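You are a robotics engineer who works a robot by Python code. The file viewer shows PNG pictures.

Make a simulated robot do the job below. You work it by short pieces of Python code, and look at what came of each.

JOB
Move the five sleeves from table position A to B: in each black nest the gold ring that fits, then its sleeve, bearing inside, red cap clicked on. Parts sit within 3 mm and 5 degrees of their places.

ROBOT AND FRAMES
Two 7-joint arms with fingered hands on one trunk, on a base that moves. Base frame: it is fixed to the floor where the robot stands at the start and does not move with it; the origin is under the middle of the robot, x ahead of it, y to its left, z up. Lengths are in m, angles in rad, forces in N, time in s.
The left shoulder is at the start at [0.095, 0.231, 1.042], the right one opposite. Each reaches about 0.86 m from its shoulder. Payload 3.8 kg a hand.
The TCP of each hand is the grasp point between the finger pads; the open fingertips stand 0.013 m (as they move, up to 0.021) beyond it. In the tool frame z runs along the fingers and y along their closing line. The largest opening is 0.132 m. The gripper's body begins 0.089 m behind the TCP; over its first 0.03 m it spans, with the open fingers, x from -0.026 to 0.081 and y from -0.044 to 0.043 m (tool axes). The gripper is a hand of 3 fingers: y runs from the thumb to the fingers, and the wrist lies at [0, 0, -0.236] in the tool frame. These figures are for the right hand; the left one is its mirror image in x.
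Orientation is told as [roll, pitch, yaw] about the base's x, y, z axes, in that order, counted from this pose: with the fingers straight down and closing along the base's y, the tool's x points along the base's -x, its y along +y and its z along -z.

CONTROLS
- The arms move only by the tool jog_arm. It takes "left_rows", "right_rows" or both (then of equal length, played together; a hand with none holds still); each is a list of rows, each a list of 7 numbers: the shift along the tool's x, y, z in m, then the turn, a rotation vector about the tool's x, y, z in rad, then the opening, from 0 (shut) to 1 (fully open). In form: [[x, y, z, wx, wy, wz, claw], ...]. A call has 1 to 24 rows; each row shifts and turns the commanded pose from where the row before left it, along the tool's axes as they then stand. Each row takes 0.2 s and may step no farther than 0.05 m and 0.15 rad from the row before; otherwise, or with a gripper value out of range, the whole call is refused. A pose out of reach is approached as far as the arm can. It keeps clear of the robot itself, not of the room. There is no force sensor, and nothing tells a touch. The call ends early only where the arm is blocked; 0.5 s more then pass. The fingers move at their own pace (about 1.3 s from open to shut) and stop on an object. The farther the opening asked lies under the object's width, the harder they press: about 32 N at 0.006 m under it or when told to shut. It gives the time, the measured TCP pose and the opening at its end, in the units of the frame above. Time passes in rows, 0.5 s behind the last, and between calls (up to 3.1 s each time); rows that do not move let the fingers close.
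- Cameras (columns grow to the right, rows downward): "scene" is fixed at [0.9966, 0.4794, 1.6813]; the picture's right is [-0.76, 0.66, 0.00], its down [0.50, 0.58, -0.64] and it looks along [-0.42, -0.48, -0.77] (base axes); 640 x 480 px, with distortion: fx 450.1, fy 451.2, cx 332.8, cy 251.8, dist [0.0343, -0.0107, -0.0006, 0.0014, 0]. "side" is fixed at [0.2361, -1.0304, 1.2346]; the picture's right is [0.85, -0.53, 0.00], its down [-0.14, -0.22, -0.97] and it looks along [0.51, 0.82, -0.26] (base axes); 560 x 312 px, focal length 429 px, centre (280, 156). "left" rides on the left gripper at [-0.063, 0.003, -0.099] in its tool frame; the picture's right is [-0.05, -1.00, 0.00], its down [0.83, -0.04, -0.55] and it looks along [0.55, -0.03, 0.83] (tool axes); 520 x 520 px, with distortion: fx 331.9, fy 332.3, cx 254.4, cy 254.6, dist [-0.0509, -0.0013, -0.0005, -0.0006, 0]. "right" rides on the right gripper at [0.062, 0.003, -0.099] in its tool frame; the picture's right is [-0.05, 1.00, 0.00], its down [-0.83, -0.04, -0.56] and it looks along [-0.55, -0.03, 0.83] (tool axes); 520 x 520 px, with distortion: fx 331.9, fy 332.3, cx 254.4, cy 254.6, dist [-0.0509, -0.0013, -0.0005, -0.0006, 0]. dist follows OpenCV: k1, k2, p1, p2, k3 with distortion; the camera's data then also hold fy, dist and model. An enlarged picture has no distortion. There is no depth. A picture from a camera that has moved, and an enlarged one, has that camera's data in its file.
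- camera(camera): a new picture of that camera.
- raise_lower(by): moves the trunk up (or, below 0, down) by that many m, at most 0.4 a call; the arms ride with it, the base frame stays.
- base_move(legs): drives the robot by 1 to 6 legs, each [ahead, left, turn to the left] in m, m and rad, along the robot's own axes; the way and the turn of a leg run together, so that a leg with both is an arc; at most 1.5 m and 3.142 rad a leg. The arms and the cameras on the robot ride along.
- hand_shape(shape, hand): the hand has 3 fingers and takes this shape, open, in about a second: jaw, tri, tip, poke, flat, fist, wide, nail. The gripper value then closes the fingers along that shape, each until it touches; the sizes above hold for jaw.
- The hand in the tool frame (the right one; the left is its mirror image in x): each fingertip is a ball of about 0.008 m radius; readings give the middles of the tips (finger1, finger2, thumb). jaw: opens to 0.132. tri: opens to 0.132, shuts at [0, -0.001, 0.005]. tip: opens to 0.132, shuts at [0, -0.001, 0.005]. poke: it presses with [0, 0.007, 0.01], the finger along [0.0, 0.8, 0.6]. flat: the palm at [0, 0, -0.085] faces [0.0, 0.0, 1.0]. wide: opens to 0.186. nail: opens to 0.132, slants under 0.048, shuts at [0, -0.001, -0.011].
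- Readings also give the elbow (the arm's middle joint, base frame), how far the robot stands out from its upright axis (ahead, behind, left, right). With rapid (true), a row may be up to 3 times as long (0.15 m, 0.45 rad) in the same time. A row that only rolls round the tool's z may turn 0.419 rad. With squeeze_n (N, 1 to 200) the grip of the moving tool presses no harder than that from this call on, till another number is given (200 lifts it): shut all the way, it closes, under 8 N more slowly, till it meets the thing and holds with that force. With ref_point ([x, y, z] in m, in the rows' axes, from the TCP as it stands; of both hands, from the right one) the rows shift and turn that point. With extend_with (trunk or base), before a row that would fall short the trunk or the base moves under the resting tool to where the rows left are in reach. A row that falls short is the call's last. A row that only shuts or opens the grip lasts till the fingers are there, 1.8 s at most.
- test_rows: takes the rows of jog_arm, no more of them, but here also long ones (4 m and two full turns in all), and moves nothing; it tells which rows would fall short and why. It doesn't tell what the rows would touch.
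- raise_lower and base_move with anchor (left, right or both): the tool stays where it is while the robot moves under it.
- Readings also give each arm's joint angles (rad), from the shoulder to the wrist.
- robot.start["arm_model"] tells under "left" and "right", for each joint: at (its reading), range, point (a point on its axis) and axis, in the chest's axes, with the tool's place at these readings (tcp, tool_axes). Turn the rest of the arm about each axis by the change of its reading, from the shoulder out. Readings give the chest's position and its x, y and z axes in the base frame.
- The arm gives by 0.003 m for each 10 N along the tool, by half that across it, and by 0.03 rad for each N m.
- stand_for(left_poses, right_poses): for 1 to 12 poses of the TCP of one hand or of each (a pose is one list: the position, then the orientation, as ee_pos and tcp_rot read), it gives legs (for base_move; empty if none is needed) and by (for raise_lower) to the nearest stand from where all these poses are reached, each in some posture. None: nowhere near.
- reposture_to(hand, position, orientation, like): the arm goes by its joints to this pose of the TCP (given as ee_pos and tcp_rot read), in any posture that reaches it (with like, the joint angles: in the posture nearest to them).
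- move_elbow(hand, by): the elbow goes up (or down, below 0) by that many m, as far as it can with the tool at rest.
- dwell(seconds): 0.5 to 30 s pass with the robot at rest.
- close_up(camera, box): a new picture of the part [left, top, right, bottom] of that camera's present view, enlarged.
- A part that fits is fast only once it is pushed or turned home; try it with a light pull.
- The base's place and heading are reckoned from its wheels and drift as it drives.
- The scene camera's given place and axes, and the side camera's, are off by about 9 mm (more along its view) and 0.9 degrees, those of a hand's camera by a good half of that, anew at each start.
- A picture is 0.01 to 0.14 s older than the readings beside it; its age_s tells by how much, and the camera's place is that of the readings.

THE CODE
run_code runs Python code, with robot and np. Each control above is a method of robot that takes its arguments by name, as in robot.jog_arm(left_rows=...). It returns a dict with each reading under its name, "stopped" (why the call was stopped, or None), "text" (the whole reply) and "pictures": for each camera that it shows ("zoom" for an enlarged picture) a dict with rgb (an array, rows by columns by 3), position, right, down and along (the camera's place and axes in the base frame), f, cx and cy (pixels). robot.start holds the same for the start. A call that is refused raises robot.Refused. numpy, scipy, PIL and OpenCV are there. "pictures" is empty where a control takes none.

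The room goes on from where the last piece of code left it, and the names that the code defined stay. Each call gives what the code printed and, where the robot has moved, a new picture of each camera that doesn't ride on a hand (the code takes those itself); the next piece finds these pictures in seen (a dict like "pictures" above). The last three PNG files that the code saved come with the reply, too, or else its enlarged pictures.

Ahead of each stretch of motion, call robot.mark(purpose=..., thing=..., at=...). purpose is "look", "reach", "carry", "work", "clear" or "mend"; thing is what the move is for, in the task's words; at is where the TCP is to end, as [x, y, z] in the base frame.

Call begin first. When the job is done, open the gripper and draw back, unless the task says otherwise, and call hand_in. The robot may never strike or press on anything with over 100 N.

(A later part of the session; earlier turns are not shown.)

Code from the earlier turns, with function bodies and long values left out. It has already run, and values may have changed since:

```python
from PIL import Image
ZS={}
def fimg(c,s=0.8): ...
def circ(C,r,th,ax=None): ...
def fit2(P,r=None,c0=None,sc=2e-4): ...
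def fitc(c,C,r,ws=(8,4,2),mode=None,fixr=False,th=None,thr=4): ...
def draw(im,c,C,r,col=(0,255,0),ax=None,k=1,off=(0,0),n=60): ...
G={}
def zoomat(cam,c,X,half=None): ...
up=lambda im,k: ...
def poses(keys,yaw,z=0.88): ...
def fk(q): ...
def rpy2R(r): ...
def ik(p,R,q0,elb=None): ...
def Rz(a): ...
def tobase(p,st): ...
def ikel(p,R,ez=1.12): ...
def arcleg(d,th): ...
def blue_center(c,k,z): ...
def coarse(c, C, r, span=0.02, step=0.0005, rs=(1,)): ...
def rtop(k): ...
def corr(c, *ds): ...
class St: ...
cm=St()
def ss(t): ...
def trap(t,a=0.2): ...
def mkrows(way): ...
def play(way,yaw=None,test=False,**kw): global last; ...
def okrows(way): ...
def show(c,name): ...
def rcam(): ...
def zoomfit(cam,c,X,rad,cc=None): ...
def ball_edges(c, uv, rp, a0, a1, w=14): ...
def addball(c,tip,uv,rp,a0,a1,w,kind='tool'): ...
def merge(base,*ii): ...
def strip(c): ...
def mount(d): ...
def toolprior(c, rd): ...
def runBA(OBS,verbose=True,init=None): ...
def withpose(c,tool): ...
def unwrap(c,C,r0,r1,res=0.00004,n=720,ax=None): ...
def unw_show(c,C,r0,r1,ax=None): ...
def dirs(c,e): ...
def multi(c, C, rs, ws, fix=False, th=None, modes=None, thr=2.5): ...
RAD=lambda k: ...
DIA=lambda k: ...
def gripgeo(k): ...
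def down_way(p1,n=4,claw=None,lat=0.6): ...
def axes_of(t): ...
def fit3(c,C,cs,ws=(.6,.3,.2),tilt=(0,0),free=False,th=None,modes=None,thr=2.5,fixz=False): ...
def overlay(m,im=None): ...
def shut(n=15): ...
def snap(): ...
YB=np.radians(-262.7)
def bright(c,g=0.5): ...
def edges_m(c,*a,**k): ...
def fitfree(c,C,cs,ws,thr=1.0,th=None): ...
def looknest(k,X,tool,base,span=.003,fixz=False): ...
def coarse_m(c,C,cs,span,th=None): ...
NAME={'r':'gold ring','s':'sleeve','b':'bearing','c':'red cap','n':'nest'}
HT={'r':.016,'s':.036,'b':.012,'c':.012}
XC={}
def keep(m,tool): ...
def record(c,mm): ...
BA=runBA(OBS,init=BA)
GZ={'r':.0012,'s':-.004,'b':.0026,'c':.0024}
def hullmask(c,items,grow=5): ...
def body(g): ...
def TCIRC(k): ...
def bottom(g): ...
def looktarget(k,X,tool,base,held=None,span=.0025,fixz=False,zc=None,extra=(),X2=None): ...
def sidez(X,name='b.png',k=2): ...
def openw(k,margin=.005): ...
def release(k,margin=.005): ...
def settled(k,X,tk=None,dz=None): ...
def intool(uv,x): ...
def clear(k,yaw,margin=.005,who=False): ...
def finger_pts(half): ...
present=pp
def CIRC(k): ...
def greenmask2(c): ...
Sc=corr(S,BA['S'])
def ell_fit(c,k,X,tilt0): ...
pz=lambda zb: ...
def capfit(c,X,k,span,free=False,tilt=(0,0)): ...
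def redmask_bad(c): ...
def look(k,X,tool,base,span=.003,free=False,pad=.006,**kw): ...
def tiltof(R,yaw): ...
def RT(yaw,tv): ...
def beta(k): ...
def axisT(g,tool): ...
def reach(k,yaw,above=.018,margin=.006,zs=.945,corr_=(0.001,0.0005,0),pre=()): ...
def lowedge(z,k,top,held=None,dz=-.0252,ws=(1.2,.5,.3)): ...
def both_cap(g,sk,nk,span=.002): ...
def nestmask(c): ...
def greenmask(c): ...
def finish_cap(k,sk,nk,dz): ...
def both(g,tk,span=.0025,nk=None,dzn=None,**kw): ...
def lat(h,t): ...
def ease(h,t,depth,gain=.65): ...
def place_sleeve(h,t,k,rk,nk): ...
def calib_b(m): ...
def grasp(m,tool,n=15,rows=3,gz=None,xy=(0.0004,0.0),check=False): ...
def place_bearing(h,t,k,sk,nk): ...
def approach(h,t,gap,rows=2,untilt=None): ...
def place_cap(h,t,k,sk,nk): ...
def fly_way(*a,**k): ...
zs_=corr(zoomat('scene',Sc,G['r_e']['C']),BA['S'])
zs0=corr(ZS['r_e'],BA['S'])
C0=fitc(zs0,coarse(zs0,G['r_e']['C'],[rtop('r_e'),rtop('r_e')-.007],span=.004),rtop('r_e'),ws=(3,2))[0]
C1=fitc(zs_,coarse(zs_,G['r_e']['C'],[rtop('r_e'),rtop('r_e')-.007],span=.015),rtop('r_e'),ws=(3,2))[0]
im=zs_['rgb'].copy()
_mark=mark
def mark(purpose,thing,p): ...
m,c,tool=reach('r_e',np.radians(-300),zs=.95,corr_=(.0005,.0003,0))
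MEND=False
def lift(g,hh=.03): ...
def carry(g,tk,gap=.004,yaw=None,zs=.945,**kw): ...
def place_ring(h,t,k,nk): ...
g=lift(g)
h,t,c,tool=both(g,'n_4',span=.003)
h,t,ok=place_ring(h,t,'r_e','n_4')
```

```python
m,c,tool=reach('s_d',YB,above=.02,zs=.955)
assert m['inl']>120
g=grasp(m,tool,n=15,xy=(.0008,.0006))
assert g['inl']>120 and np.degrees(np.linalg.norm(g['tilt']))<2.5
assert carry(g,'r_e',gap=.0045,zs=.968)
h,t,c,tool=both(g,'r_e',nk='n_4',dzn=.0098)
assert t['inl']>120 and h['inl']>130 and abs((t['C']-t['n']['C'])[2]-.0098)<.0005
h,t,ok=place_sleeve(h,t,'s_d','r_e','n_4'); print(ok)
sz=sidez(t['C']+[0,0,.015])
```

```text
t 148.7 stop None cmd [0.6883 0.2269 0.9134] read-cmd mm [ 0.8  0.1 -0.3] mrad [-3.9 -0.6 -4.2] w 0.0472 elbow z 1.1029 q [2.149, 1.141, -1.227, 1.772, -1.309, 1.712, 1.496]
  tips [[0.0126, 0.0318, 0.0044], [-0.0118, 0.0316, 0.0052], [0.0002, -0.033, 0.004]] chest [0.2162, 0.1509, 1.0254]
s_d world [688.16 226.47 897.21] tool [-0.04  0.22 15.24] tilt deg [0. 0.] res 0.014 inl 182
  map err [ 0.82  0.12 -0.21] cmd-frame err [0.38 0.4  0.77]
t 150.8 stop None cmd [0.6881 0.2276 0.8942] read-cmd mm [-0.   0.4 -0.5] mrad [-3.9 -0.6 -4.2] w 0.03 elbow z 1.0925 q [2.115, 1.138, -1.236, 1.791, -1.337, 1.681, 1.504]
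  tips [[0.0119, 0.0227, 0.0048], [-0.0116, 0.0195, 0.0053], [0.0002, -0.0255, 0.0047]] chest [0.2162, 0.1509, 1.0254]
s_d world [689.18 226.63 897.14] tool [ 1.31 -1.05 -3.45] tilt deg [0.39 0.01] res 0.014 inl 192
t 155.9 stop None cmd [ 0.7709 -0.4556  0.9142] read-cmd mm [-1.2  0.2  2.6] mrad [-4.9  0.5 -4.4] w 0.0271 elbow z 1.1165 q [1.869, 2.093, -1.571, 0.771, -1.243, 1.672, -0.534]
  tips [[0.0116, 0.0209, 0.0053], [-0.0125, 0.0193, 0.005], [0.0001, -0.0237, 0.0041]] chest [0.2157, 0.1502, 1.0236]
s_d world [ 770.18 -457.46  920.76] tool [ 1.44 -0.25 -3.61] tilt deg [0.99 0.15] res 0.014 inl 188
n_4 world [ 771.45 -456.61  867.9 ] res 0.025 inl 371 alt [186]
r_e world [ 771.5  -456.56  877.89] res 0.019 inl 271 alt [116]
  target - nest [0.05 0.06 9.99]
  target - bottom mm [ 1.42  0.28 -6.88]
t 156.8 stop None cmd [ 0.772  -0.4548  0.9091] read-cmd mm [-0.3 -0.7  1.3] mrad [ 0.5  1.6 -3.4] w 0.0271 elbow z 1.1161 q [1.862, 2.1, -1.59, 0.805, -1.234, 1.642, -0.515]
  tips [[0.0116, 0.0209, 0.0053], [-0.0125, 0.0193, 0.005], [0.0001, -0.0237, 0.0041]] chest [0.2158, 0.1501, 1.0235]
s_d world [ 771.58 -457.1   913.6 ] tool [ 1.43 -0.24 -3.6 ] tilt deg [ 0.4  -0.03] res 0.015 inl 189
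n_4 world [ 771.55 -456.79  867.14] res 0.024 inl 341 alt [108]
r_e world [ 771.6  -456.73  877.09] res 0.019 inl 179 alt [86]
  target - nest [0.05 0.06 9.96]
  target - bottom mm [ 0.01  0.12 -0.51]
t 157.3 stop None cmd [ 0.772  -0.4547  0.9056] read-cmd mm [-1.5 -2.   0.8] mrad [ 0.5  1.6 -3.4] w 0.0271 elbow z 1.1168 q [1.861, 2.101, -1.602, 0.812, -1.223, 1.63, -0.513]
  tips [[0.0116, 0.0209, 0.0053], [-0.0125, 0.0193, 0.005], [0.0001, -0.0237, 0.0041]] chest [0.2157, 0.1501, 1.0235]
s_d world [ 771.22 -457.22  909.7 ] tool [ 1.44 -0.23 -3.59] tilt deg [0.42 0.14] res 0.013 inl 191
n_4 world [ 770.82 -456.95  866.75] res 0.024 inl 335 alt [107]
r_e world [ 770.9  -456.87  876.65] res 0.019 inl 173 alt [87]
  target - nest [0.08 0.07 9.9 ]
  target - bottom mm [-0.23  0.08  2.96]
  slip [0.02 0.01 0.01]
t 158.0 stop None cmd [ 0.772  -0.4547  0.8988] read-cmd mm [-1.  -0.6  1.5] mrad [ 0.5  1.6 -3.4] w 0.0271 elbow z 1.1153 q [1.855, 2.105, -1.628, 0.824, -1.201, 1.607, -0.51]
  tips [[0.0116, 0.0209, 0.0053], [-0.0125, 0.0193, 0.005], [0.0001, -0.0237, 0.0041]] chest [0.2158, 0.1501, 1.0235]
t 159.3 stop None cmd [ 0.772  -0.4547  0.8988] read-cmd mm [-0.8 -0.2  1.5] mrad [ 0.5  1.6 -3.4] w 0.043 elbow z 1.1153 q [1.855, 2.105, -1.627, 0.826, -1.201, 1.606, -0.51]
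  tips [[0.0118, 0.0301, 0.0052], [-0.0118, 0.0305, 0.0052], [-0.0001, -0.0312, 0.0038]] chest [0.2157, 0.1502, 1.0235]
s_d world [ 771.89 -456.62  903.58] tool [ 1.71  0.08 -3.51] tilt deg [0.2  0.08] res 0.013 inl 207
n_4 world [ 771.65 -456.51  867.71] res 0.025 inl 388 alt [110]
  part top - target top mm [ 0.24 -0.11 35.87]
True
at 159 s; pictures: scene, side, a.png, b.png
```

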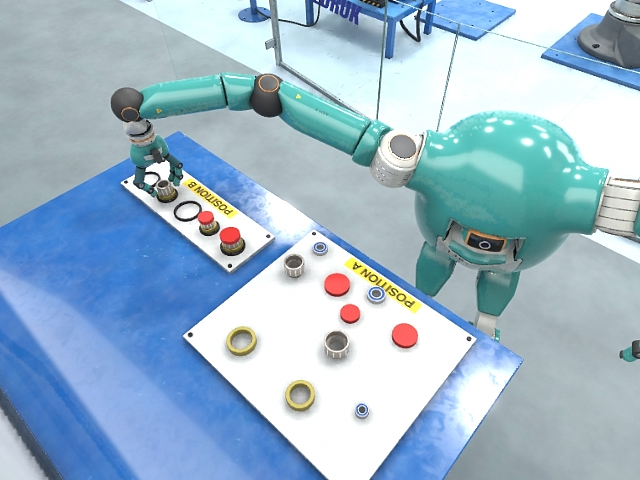

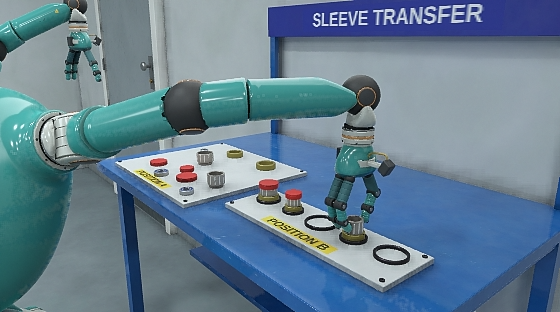

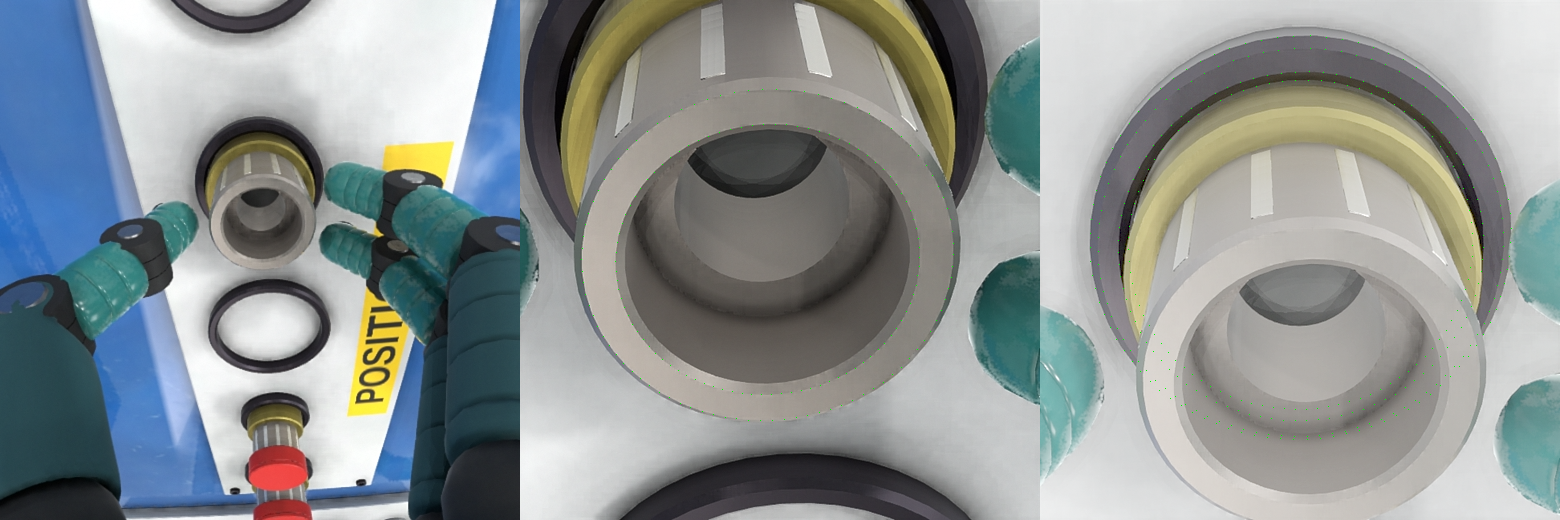

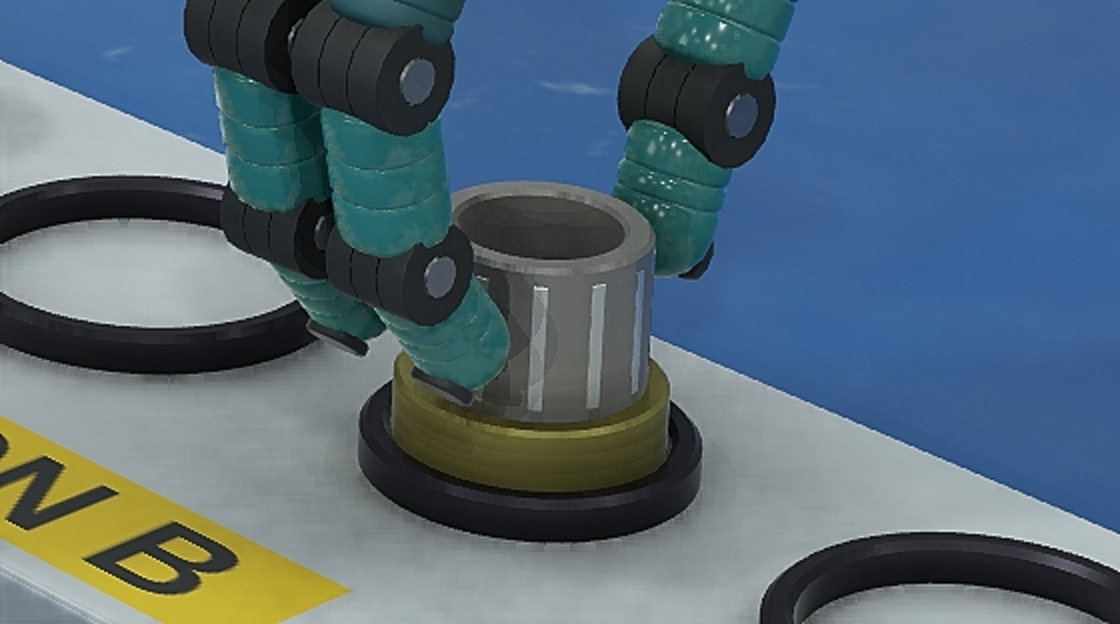

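```python
m,c,tool=reach('b_e',YB,zs=.955)
assert m['inl']>100
calib_b(m)
g=grasp(m,tool,n=6,xy=(.0007,.0008),check=True,gz=.0030)
assert g['inl']>200
g=lift(g)
assert carry(g,'s_d',gap=.003,zs=.95,h0=.7,nu=2.5)
h,t,c,tool=both(g,'s_d',nk='n_4',dzn=.0359)
sz=sidez(t['C'])
```

```text
t 164.7 stop None cmd [0.7702 0.2964 0.8949] read-cmd mm [ 1.2 -0.6 -1.4] mrad [-2.2  1.4 -5.2] w 0.0371 elbow z 1.0849 q [2.157, 0.876, -1.272, 1.232, -1.417, 1.728, 1.208]
  tips [[0.012, 0.0262, 0.0049], [-0.0118, 0.0265, 0.0053], [-0.0006, -0.0272, 0.0041]] chest [0.2161, 0.1513, 1.024]
b_e world [769.39 296.11 873.58] tool [-1.15  0.46 19.79] tilt deg [0. 0.] res 0.005 inl 120
  map err [ 0.2   0.21 -0.13] cmd-frame err [-0.32  1.45  1.44]
[769.39 296.12 873.58] [11.09 12.3   7.9   6.7 ] res 0.004 [240, 195, 240, 230]
t 165.6 stop None cmd [0.7697 0.2982 0.8781] read-cmd mm [-0.4 -2.3 -0.6] mrad [-2.3  2.4 -5.2] w 0.0371 elbow z 1.0807 q [2.138, 0.874, -1.3, 1.25, -1.415, 1.686, 1.215]
  tips [[0.012, 0.0262, 0.0049], [-0.0118, 0.0265, 0.0053], [-0.0006, -0.0272, 0.0041]] chest [0.2155, 0.1497, 1.026]
b_e world [769.72 295.09 873.76] tool [ 1.17 -0.66  3.53] tilt deg [0. 0.] res 0.002 inl 401
t 167.3 stop None cmd [0.7709 0.2979 0.8777] read-cmd mm [ 0.4 -1.  -0.5] mrad [-3.2  1.3 -6.2] w 0.0199 elbow z 1.0805 q [2.138, 0.873, -1.302, 1.243, -1.417, 1.684, 1.211]
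  tips [[0.0122, 0.0172, 0.0042], [-0.0122, 0.0152, 0.004], [0.0002, -0.0198, 0.0042]] chest [0.2156, 0.1498, 1.026]
b_e world [771.06 296.39 874.04] tool [ 0.96 -0.2   2.74] tilt deg [0.33 0.27] res 0.002 inl 398
t 168.3 stop None cmd [0.7709 0.2979 0.9077] read-cmd mm [ 0.8 -1.   0.6] mrad [-2.4  3.4 -3.2] w 0.0194 elbow z 1.0972 q [2.185, 0.869, -1.286, 1.208, -1.396, 1.74, 1.199]
  tips [[0.0122, 0.0172, 0.0042], [-0.0122, 0.0152, 0.004], [0.0002, -0.0198, 0.0042]] chest [0.2154, 0.1498, 1.026]
b_e world [771.11 295.6  905.58] tool [0.91 0.06 2.69] tilt deg [1.06 1.11] res 0.015 inl 412
  lift slip [-0.06  0.26 -0.05]
t 173.4 stop None cmd [ 0.7722 -0.4554  0.92  ] read-cmd mm [-0.6 -0.9  2.6] mrad [-2.4  0.6 -2.5] w 0.0184 elbow z 1.1198 q [1.901, 2.094, -1.567, 0.778, -1.279, 1.681, -0.524]
  tips [[0.0122, 0.0172, 0.0042], [-0.0122, 0.0152, 0.004], [0.0002, -0.0198, 0.0042]] chest [0.2156, 0.1498, 1.0255]
b_e world [ 770.95 -457.12  918.8 ] tool [ 0.88 -0.14  2.95] tilt deg [-0.34 -1.09] res 0.008 inl 397
n_4 world [ 770.97 -456.66  867.64] res 0.024 inl 366 alt [116]
s_d world [ 771.2  -456.83  903.58] res 0.013 inl 272 alt [100]
  target - nest [ 0.23 -0.17 35.95]
  target - bottom mm [ 0.01  0.37 -3.21]
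at 173 s; pictures: scene, side, a.png, b.png
```

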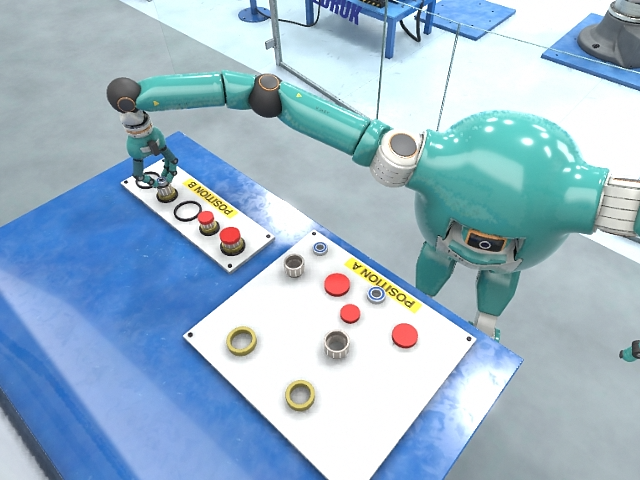

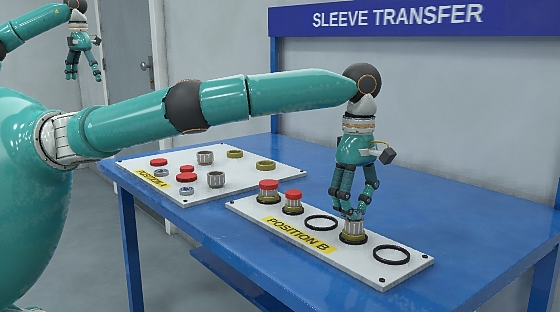

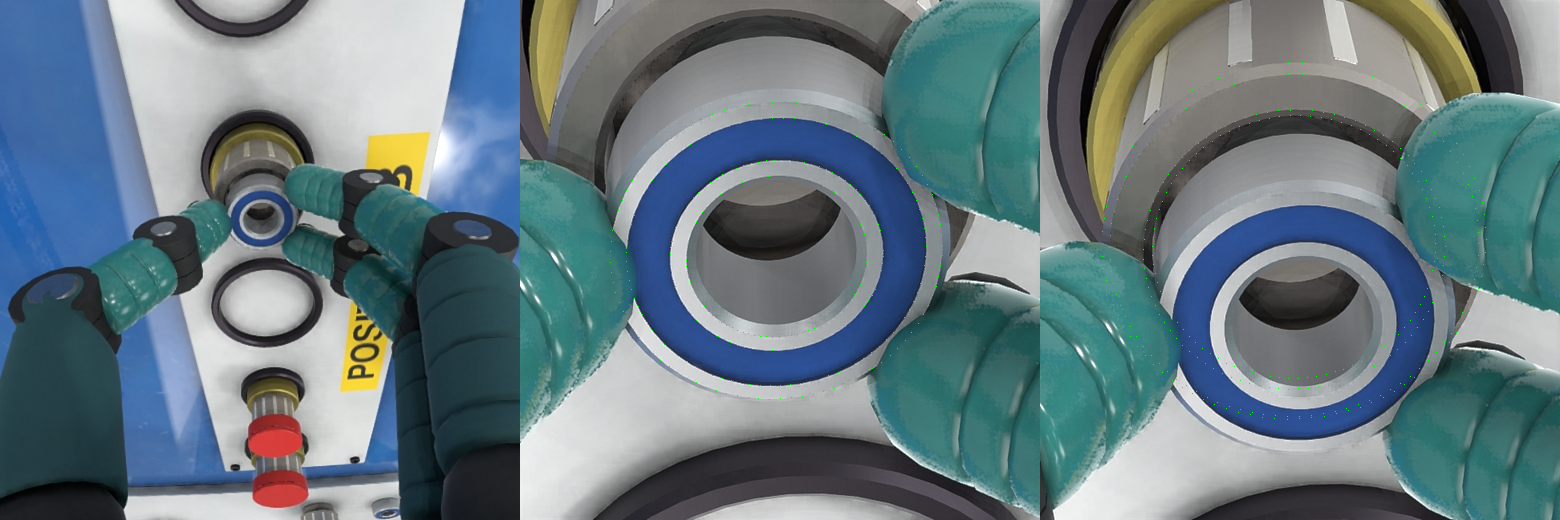

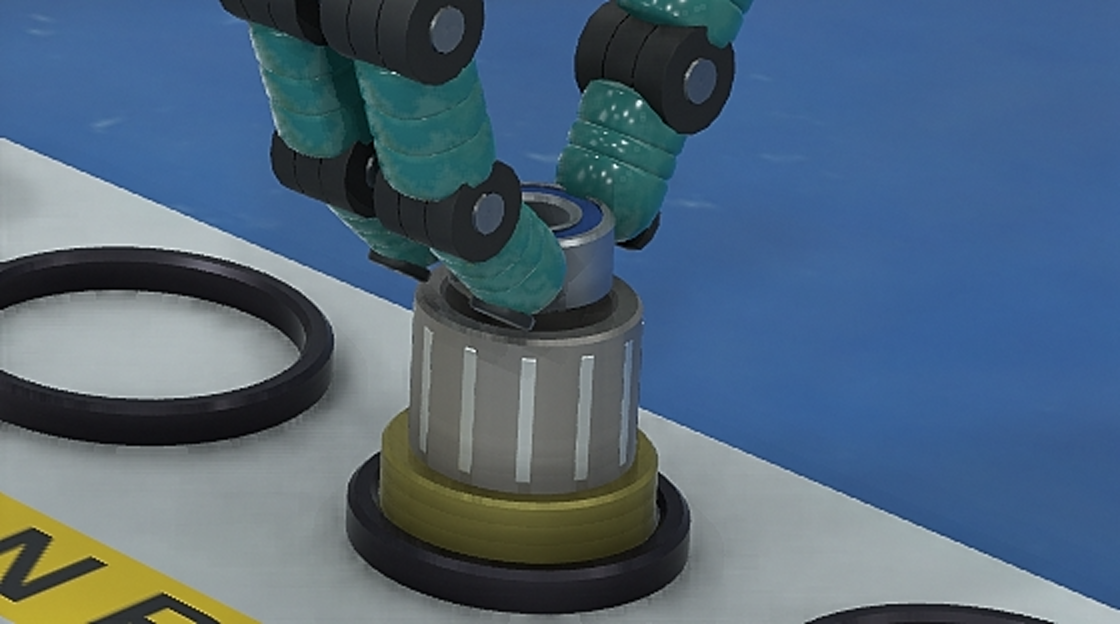

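```python
def place_bearing(h,t,k,sk,nk):
    approach(h,t,.0006,untilt=np.degrees(np.linalg.norm(h['tilt']))>.6); h,t,c,tool=both(h,sk,span=.001,nk=nk,dzn=.0359)
    for i in range(3):
        d=t['C']-bottom(h)
        if t['inl']<130 or h['inl']<200 or abs((t['C']-t['n']['C'])[2]-.0359)>.0005: print('POOR FIT'); return h,t,False
        if lat(h,t)<.0003 and d[2]>-.0007: break
        if i==2: print('NOT CENTRED'); return h,t,False
        play([(cm.p+np.r_[d[:2]*.8,min(0,d[2]+.0002)],cm.R,cm.claw)]); h,t,c,tool=both(h,sk,span=.001,nk=nk,dzn=.0359)
    release(k,.004); c,tool=snap(); X=tool[0]+XC[sk]-cm.p
    t=look(sk,X,tool,c,free=True,span=.002); keep(t,tool); b=look(k,t['C']-[0,0,.0012],tool,c,free=True,span=.001)
    d=b['C']-t['C']; print('bearing top - sleeve top',np.round(d*1000,2))
    Image.fromarray(np.hstack([c['rgb'],overlay(b),overlay(t)])).save('a.png')
    return b,t,(b['inl']>200 and -.0018<d[2]<-.0005 and np.degrees(np.linalg.norm(b['tilt']))<1.5)
h,t,ok=place_bearing(h,t,'b_e','s_d','n_4'); print(ok)
sz=sidez(t['C'])
```

```text
t 174.2 stop None cmd [ 0.7725 -0.4552  0.9174] read-cmd mm [-0.7 -0.3  1.8] mrad [-6.5 -2.  -2.8] w 0.0184 elbow z 1.1172 q [1.897, 2.077, -1.574, 0.75, -1.274, 1.691, -0.534]
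  tips [[0.0122, 0.0172, 0.0042], [-0.0122, 0.0152, 0.004], [0.0002, -0.0198, 0.0042]] chest [0.2156, 0.1498, 1.0255]
b_e world [ 771.57 -456.62  916.76] tool [ 0.86 -0.14  2.97] tilt deg [-0.19 -0.23] res 0.004 inl 401
n_4 world [ 771.38 -456.64  867.7 ] res 0.022 inl 362 alt [108]
s_d world [ 771.6  -456.73  903.59] res 0.012 inl 261 alt [101]
  target - nest [ 0.22 -0.09 35.89]
  target - bottom mm [-0.01 -0.07 -1.17]
t 174.6 stop None cmd [ 0.7725 -0.4553  0.9165] read-cmd mm [-0.7 -0.3  2.9] mrad [-6.5 -2.  -2.8] w 0.0184 elbow z 1.1172 q [1.895, 2.077, -1.58, 0.752, -1.271, 1.688, -0.534]
  tips [[0.0122, 0.0172, 0.0042], [-0.0122, 0.0152, 0.004], [0.0002, -0.0198, 0.0042]] chest [0.2156, 0.1498, 1.0255]
b_e world [ 771.33 -456.24  916.01] tool [ 0.86 -0.14  2.97] tilt deg [-0.22 -0.12] res 0.003 inl 401
n_4 world [ 771.1  -456.13  868.06] res 0.026 inl 362 alt [119]
s_d world [ 771.41 -456.23  904.  ] res 0.013 inl 257 alt [89]
  target - nest [ 0.31 -0.1  35.94]
  target - bottom mm [ 0.06  0.05 -0.01]
t 175.8 stop None cmd [ 0.7725 -0.4553  0.9165] read-cmd mm [-1.8  0.3  1.4] mrad [-6.5 -2.  -2.8] w 0.0317 elbow z 1.1172 q [1.895, 2.077, -1.583, 0.756, -1.267, 1.684, -0.532]
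  tips [[0.0119, 0.0244, 0.0064], [-0.0118, 0.0236, 0.0052], [-0.0003, -0.0245, 0.0038]] chest [0.2156, 0.1498, 1.0255]
s_d world [ 770.82 -456.18  903.2 ] tool [ 0.6  -0.8  13.96] tilt deg [0.02 0.07] res 0.015 inl 191
b_e world [ 771.35 -456.39  901.87] tool [ 0.84 -1.35 15.27] tilt deg [ 0.02 -0.02] res 0.006 inl 480
bearing top - sleeve top [ 0.52 -0.2  -1.32]
True
at 176 s; pictures: scene, side, a.png, b.png
```

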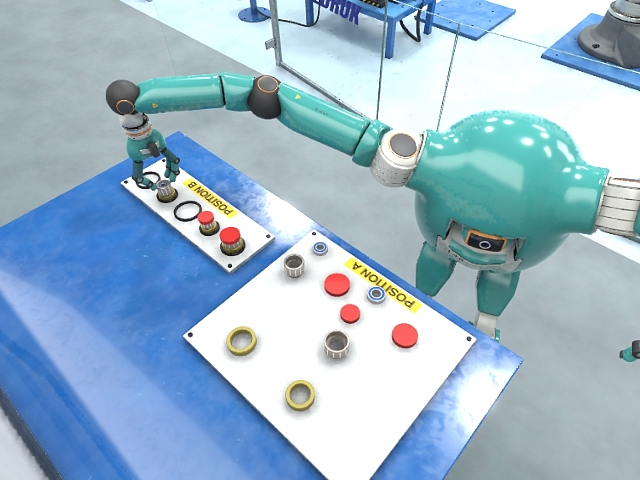

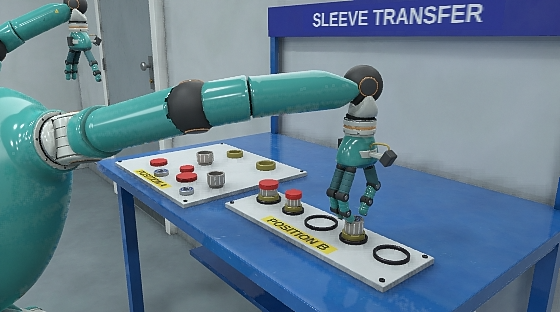

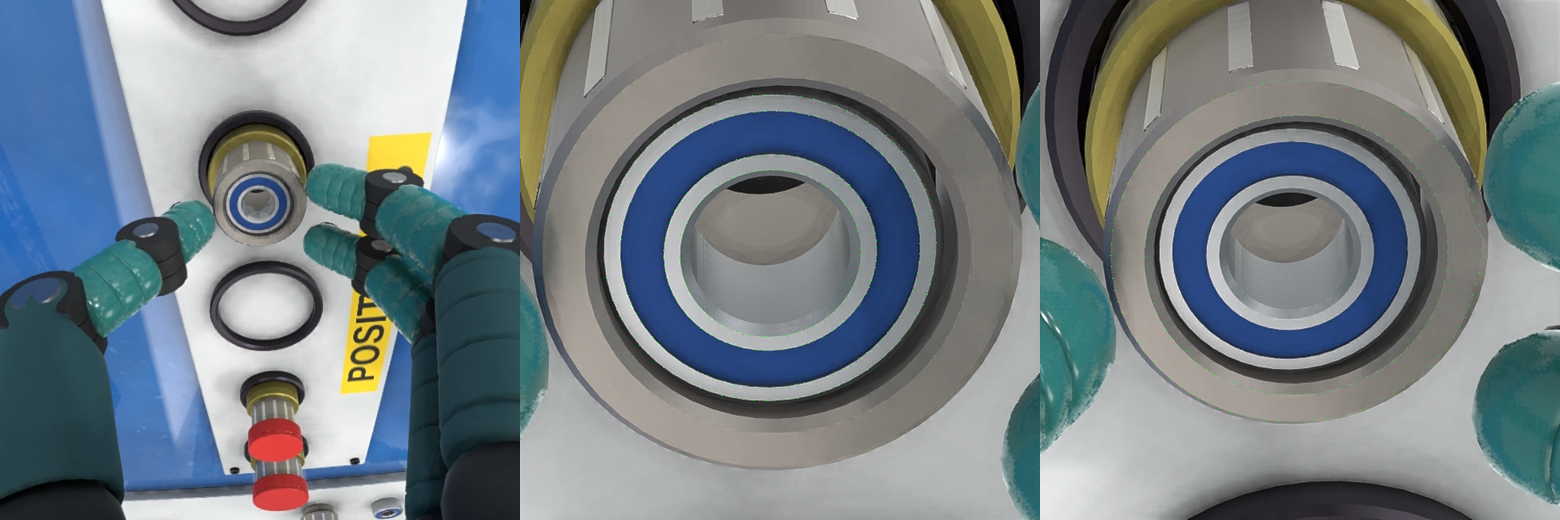

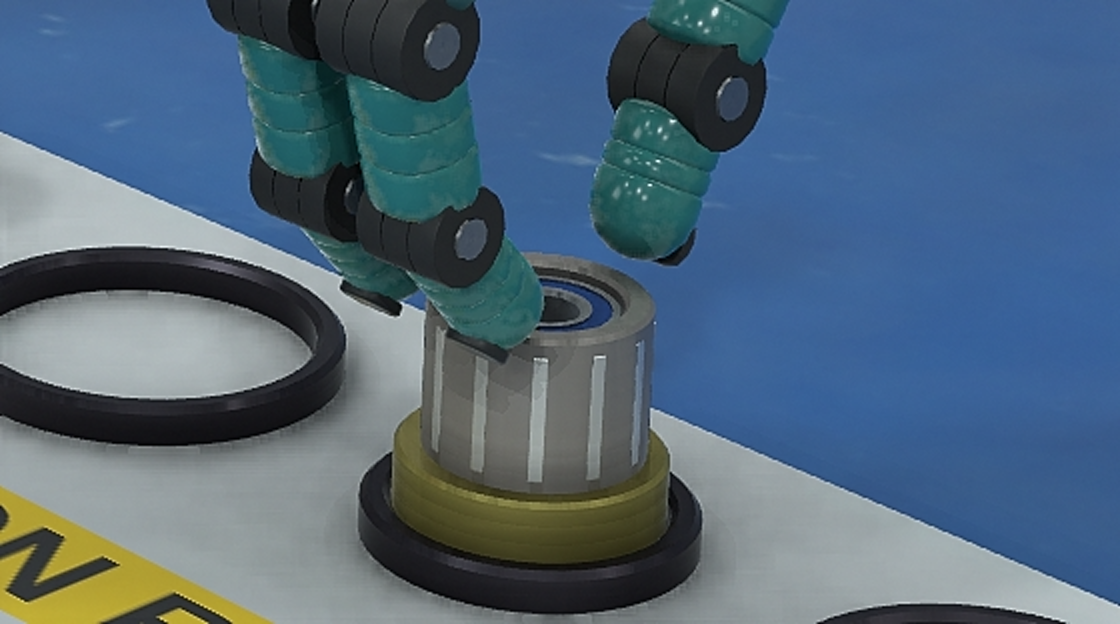

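```python
def pickyaw(k,need=.010,lo=-325,hi=-200):
    ys=sorted(range(lo,hi+1,5),key=lambda y:abs(y+262.7))
    for y in ys:
        if min(clear(k,np.radians(y+e),.006) for e in(-3,0,3))>need: print('yaw',y,clear(k,np.radians(y),.006,True)); return YB if abs(y+262.7)<3 else np.radians(y)
    raise RuntimeError('no yaw')
print(sorted(present))
m,c,tool=reach('c_c',pickyaw('c_c'),zs=.955)
assert m['inl']>150
g=grasp(m,tool,n=20,check=True,gz=.0022,xy=(.0008,.0004))
assert g['inl']>130 and np.degrees(np.linalg.norm(g['tilt']))<2.5
g=lift(g,.04)
assert carry(g,'s_d',gap=.003,zs=.95,h0=.7,nu=2.5)
h,t,c,tool=both_cap(g,'s_d','n_4')
sz=sidez(t['C'])
```

```text
['b_a', 'b_b', 'c_a', 'c_c', 'c_d', 'n_1', 'n_2', 'n_3', 'n_4', 'n_5', 'r_a', 'r_c', 's_a', 's_c']
yaw -315 (np.float64(0.013543608268556797), 'b_b')
t 180.2 stop None cmd [0.6497 0.1295 0.894 ] read-cmd mm [-2.1 -0.8 -1.4] mrad [-2.7 -1.3 -5.4] w 0.0513 elbow z 1.0993 q [2.012, 1.47, -1.131, 2.166, -1.272, 1.634, 2.461]
  tips [[0.0118, 0.0339, 0.0059], [-0.0118, 0.0342, 0.0055], [-0.0002, -0.035, 0.0037]] chest [0.2165, 0.1506, 1.0266]
c_c world [649.09 128.57 873.96] tool [-0.33 -2.14 18.25] tilt deg [0. 0.] res 0.014 inl 249
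  map err [ 0.44 -0.43  0.58] cmd-frame err [ 2.46 -0.52  2.31]
t 181.3 stop None cmd [0.652  0.1287 0.8779] read-cmd mm [-0.9 -0.3 -1.3] mrad [-2.7 -1.3 -5.4] w 0.0513 elbow z 1.0957 q [1.977, 1.471, -1.143, 2.175, -1.306, 1.606, 2.452]
  tips [[0.0118, 0.0339, 0.0059], [-0.0118, 0.0342, 0.0055], [-0.0002, -0.035, 0.0037]] chest [0.2165, 0.1506, 1.0266]
c_c world [649.69 128.34 873.44] tool [1.1  0.79 2.91] tilt deg [0. 0.] res 0.015 inl 247
t 182.8 stop None cmd [0.6516 0.1288 0.8773] read-cmd mm [-0.3 -0.7 -0.8] mrad [-2.7 -4.1 -5.4] w 0.0333 elbow z 1.0957 q [1.977, 1.471, -1.143, 2.175, -1.307, 1.606, 2.454]
  tips [[0.0116, 0.024, 0.0047], [-0.0124, 0.0235, 0.0051], [0.0002, -0.0271, 0.004]] chest [0.2165, 0.1506, 1.0266]
c_c world [651.15 127.82 873.27] tool [ 0.36 -0.64  2.75] tilt deg [-0.14 -0.27] res 0.014 inl 201
t 183.8 stop None cmd [0.6516 0.1288 0.9173] read-cmd mm [-1.1  1.3  0.1] mrad [-1.3 -2.7 -5.4] w 0.0338 elbow z 1.1094 q [2.053, 1.468, -1.115, 2.129, -1.23, 1.679, 2.445]
  tips [[0.0116, 0.024, 0.0047], [-0.0124, 0.0235, 0.0051], [-0.0005, -0.026, 0.004]] chest [0.2143, 0.1499, 1.0281]
c_c world [650.3  129.63 914.64] tool [ 0.34 -0.4   2.55] tilt deg [ 0.41 -0.78] res 0.016 inl 199
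  lift slip [-0.02  0.24 -0.2 ]
t 188.1 stop None cmd [ 0.7725 -0.4558  0.92  ] read-cmd mm [-1.5 -0.3 -0.2] mrad [-3.1  2.1 -5.4] w 0.0331 elbow z 1.1164 q [1.848, 2.087, -1.552, 0.757, -1.243, 1.676, -0.538]
  tips [[0.0118, 0.0245, 0.0052], [-0.0124, 0.0235, 0.0051], [-0.0005, -0.026, 0.004]] chest [0.2161, 0.151, 1.0255]
c_c world [ 770.52 -456.61  917.01] tool [ 0.14 -0.52  2.53] tilt deg [ 1.01 -0.04] res 0.014 inl 166
n_4 world [ 771.1  -455.79  867.64] res 0.024 inl 357 alt [117]
s_d - nest [ 0.31 -0.13 35.8 ] res 0.020 inl 110
  target - bottom mm [ 0.88  0.48 -1.58]
at 188 s; pictures: scene, side, a.png, b.png
```

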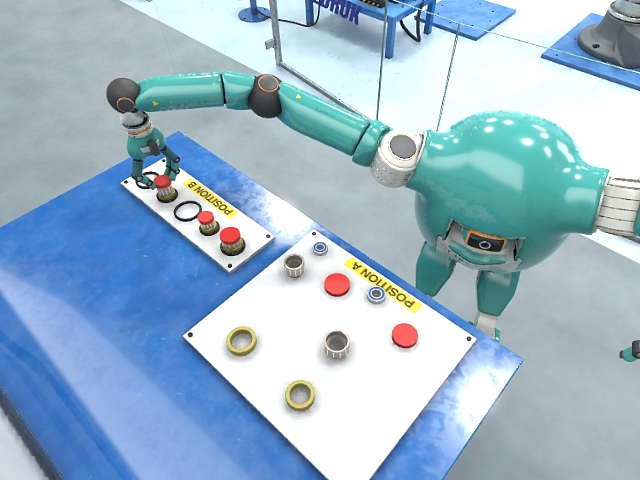

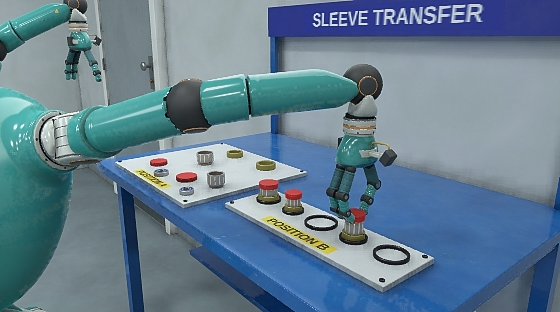

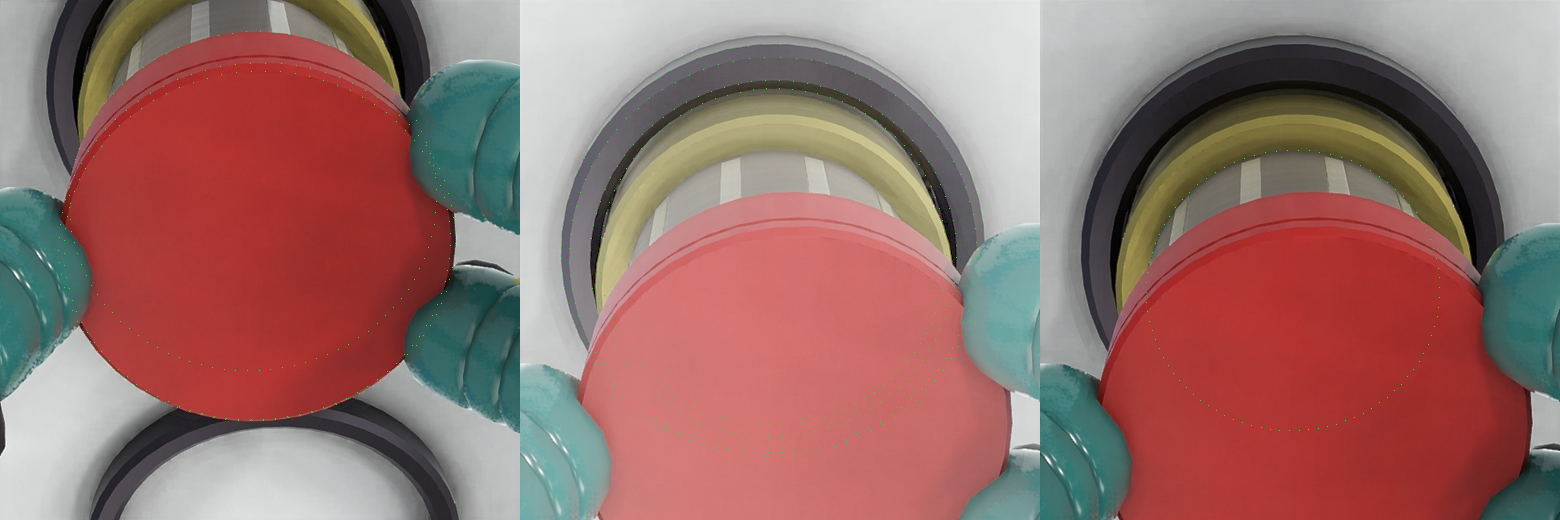

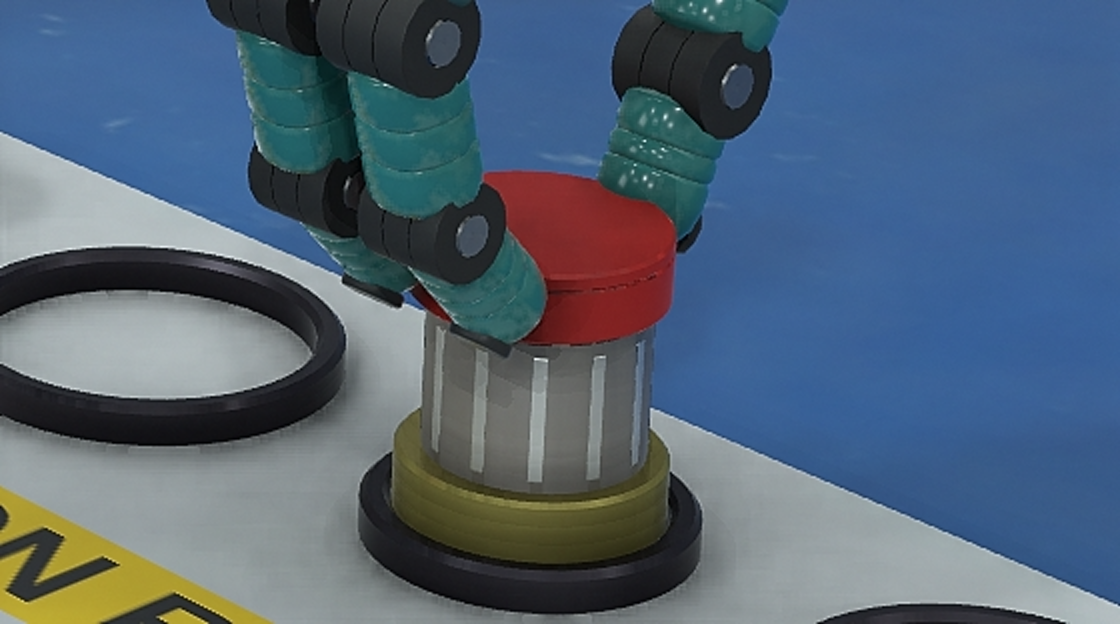

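```python
h,t,ok=place_cap(h,t,'c_c','s_d','n_4'); print(ok)
```

```text
t 188.8 stop None cmd [ 0.7732 -0.4552  0.9189] read-cmd mm [-1.8 -0.8 -0.5] mrad [-0.3 -1.5 -8.4] w 0.0331 elbow z 1.1172 q [1.845, 2.096, -1.548, 0.787, -1.251, 1.663, -0.518]
  tips [[0.0118, 0.0245, 0.0052], [-0.0124, 0.0235, 0.0051], [-0.0005, -0.026, 0.004]] chest [0.2161, 0.1509, 1.0255]
c_c world [ 772.05 -456.8   915.4 ] tool [ 0.14 -0.51  2.53] tilt deg [ 0.19 -0.23] res 0.014 inl 171
n_4 world [ 771.79 -457.06  867.03] res 0.022 inl 359 alt [116]
s_d - nest [ 0.29 -0.11 35.8 ] res 0.016 inl 110
  target - bottom mm [-0.02 -0.41 -0.57]
t 189.8 stop None cmd [ 0.7732 -0.4554  0.9148] read-cmd mm [-1.7  0.1  0.5] mrad [ 2.6 -0.2 -2.4] w 0.0331 elbow z 1.1172 q [1.843, 2.098, -1.562, 0.794, -1.239, 1.651, -0.517]
  tips [[0.0118, 0.0245, 0.0052], [-0.0124, 0.0235, 0.0051], [-0.0005, -0.026, 0.004]] chest [0.2161, 0.1509, 1.0255]
c_c world [ 771.31 -455.89  912.19] tool [ 0.16 -0.51  2.5 ] tilt deg [-0.1 -0.1] res 0.014 inl 164
n_4 world [ 771.06 -456.16  867.3 ] res 0.027 inl 354 alt [123]
s_d - nest [ 0.28 -0.04 35.8 ] res 0.016 inl 101
  target - bottom mm [ 0.01 -0.29  2.92]
  slip [ 0.02  0.   -0.03]
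t 190.9 stop None cmd [ 0.7732 -0.4554  0.9019] read-cmd mm [-1.5 -0.6  6.4] mrad [ 2.2 -5.3 -7.3] w 0.0335 elbow z 1.1203 q [1.836, 2.103, -1.593, 0.815, -1.211, 1.62, -0.51]
  tips [[0.0128, 0.0238, 0.0054], [-0.0121, 0.0227, 0.0046], [-0.0005, -0.026, 0.004]] chest [0.2142, 0.1515, 1.0247]
c_c world [ 771.99 -456.49  907.43] tool [ 0.37 -0.5   0.75] tilt deg [ 0.22 -0.15] res 0.018 inl 168
n_4 world [ 771.77 -456.75  868.12] res 0.018 inl 333 alt [160]
s_d - nest [ 0.23  0.37 35.8 ] res 0.022 inl 67
  target - bottom mm [-0.02  0.07  8.49]
  pressed: cap top - nest top [ 0.22  0.25 39.31]
t 191.7 stop None cmd [ 0.7732 -0.4554  0.9129] read-cmd mm [-2.3 -1.6  1.1] mrad [ 2.7 -1.2 -6.4] w 0.0333 elbow z 1.1213 q [1.831, 2.098, -1.562, 0.798, -1.229, 1.646, -0.515]
  tips [[0.0113, 0.0244, 0.0061], [-0.0129, 0.0242, 0.0047], [-0.0005, -0.026, 0.004]] chest [0.2165, 0.1513, 1.0254]
c_c world [ 771.29 -456.92  911.23] tool [ 0.16 -0.33  2.33] tilt deg [ 0.27 -0.34] res 0.018 inl 165
n_4 world [ 771.4  -457.14  867.5 ] res 0.025 inl 361 alt [110]
s_d - nest [-1.63 -0.13 35.8 ] res 0.061 inl 45
  target - bottom mm [-1.6  -0.41  4.07]
  pulled: cap top - nest top [-0.1   0.22 43.73]
True
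at 192 s; pictures: scene, side, c.png, a.png, b.png
```

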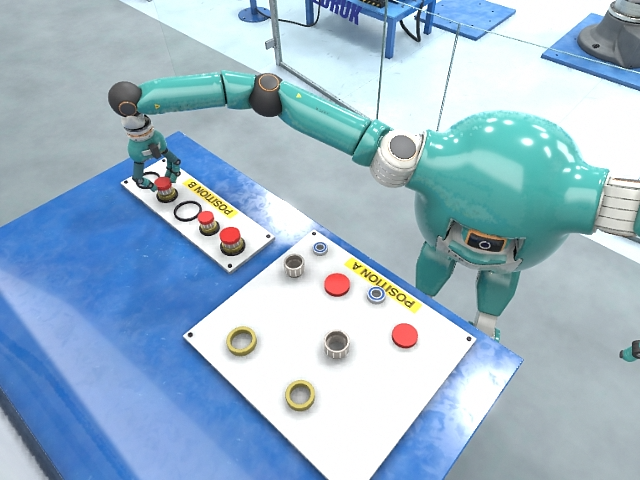

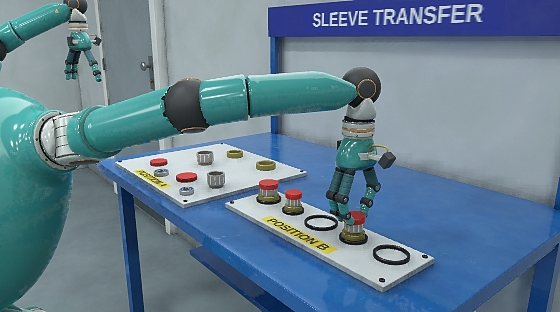

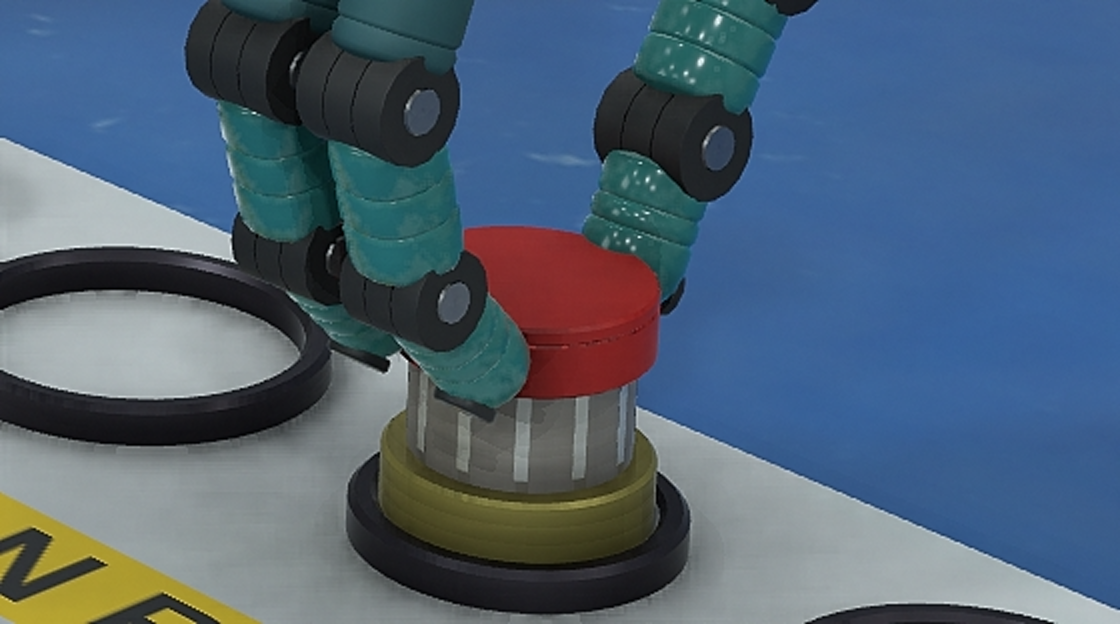

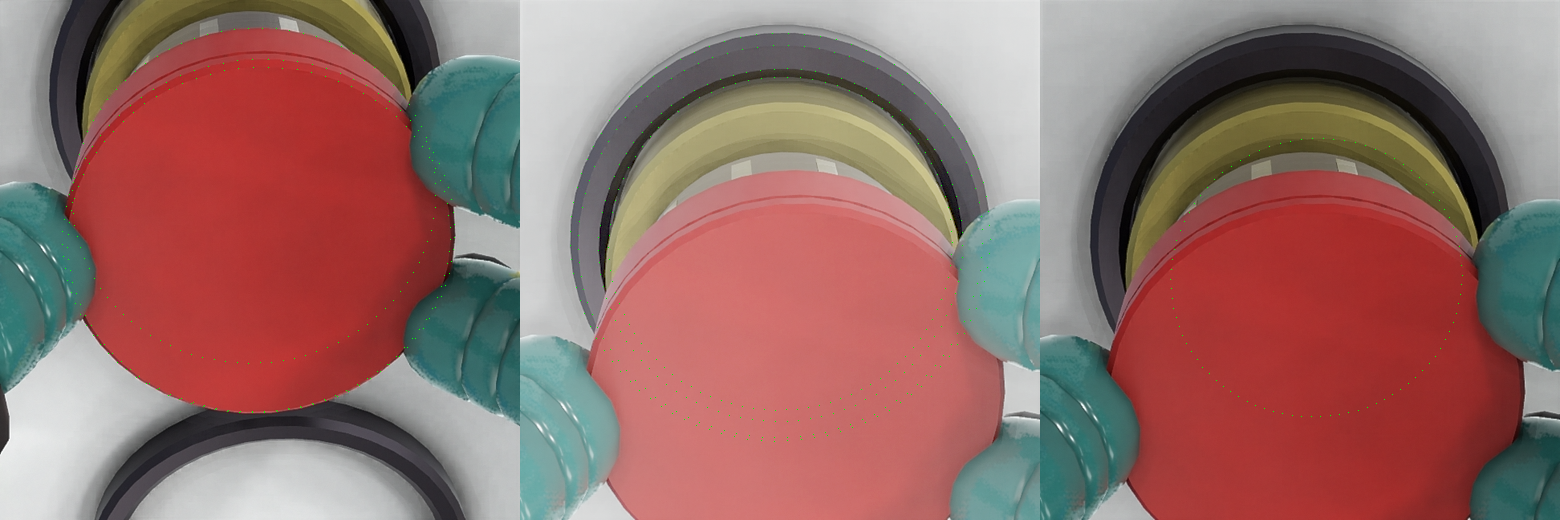

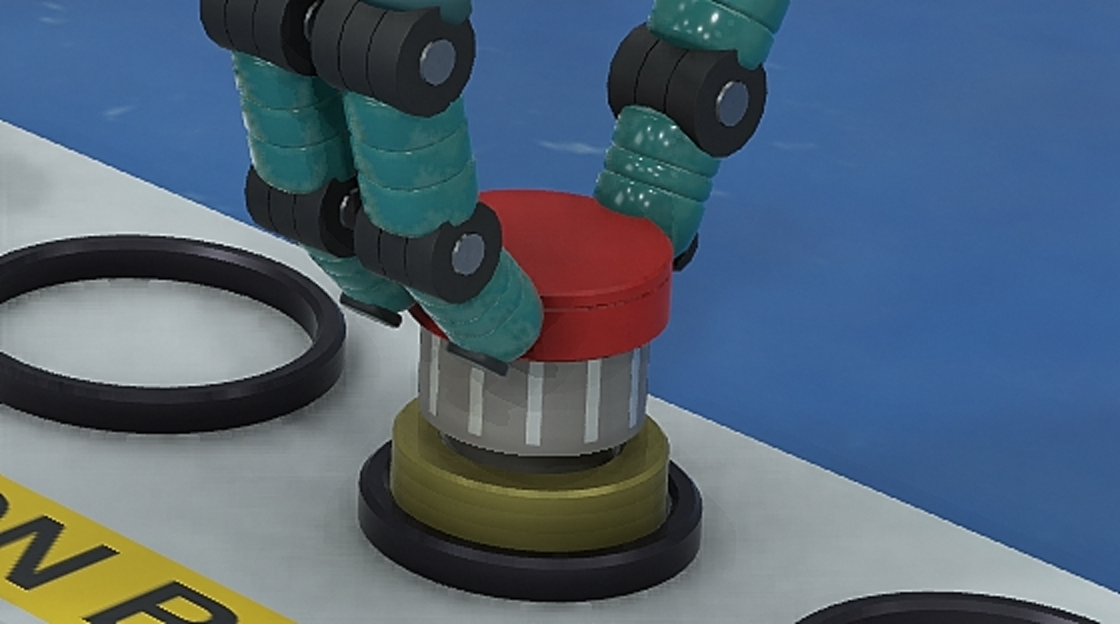

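```python
s,n=finish_cap('c_c','s_d','n_4',.0045)
assert abs((s['C']-n['C'])[2]-.0393)<.0007
m,c,tool=reach('r_a',pickyaw('r_a'),zs=.955,corr_=(.0015,.0003,.0005))
assert m['inl']>120
g=grasp(m,tool,n=18,check=True,gz=.0005,xy=(.0006,0))
assert g['inl']>120
g=lift(g)
```

```text
t 192.4 stop None cmd [ 0.7732 -0.4554  0.9084] read-cmd mm [-1.5  0.3  1.1] mrad [-1.4 -0.7 -5.4] w 0.0333 elbow z 1.1179 q [1.827, 2.1, -1.578, 0.808, -1.215, 1.628, -0.513]
  tips [[0.0113, 0.0244, 0.0061], [-0.0129, 0.0242, 0.0047], [-0.0005, -0.026, 0.004]] chest [0.2164, 0.1513, 1.0255]
t 193.9 stop None cmd [ 0.7732 -0.4554  0.9084] read-cmd mm [-1.4  0.7  1. ] mrad [ 3.7 -1.  -5.4] w 0.0511 elbow z 1.1179 q [1.827, 2.1, -1.578, 0.808, -1.215, 1.63, -0.511]
  tips [[0.012, 0.034, 0.005], [-0.0122, 0.0331, 0.0053], [0.0005, -0.0344, 0.0043]] chest [0.2165, 0.1514, 1.0255]
c_c world [ 771.82 -456.28  906.52] tool [ 0.9  -0.13  2.05] tilt deg [ 0.12 -0.04] res 0.016 inl 206
n_4 world [ 771.33 -456.42  867.05] res 0.026 inl 382 alt [105]
cap top - nest top [ 0.49  0.14 39.47]
yaw -265 (np.float64(0.11341944691988336), 's_a')
t 197.6 stop None cmd [0.86   0.0356 0.8964] read-cmd mm [-1.3 -0.2 -1.5] mrad [-7.7 -2.9 -1.2] w 0.0683 elbow z 1.0855 q [1.988, 1.471, -1.239, 1.403, -1.403, 1.716, 0.763]
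  tips [[0.0122, 0.0424, 0.0052], [-0.0117, 0.0423, 0.0047], [-0.0003, -0.0442, 0.0038]] chest [0.2165, 0.1514, 1.0252]
r_a world [859.57  35.36 877.18] tool [-0.02 -1.35 17.5 ] tilt deg [0. 0.] res 0.029 inl 186
  map err [ 1.09  0.1  -0.11] cmd-frame err [2.59 0.3  1.58]
t 198.5 stop None cmd [0.861  0.0362 0.8794] read-cmd mm [-0.9 -0.9 -0.9] mrad [-7.7 -2.9 -1.2] w 0.0683 elbow z 1.0821 q [1.955, 1.468, -1.244, 1.407, -1.41, 1.679, 0.759]
  tips [[0.0122, 0.0424, 0.0052], [-0.0117, 0.0423, 0.0047], [-0.0003, -0.0442, 0.0038]] chest [0.2165, 0.1514, 1.0252]
r_a world [858.1   35.09 877.6 ] tool [-0.58  1.15  0.61] tilt deg [0. 0.] res 0.029 inl 195
t 199.9 stop None cmd [0.861  0.0362 0.8794] read-cmd mm [-0.8 -0.9 -0.9] mrad [-5.7 -2.6 -1.2] w 0.0514 elbow z 1.0821 q [1.955, 1.47, -1.244, 1.407, -1.41, 1.677, 0.759]
  tips [[0.0112, 0.0346, 0.0057], [-0.0119, 0.0342, 0.0048], [-0.0002, -0.0339, 0.0038]] chest [0.2166, 0.1514, 1.0252]
r_a world [858.9   35.23 877.63] tool [-0.62  0.4   0.56] tilt deg [0.04 0.12] res 0.028 inl 184
t 201.0 stop None cmd [0.861  0.0362 0.9094] read-cmd mm [-0.6 -0.8 -1.9] mrad [-5.7 -2.6 -1.2] w 0.0514 elbow z 1.0976 q [2.032, 1.466, -1.262, 1.375, -1.393, 1.737, 0.749]
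  tips [[0.0112, 0.0346, 0.0057], [-0.0119, 0.0342, 0.0048], [-0.0002, -0.0339, 0.0038]] chest [0.2166, 0.1514, 1.0252]
r_a world [859.85  35.87 906.49] tool [-0.68  0.21  0.71] tilt deg [-0.12 -0.  ] res 0.029 inl 165
  lift slip [-0.06 -0.19  0.14]
at 201 s; pictures: scene, side, b.png, a.png
```

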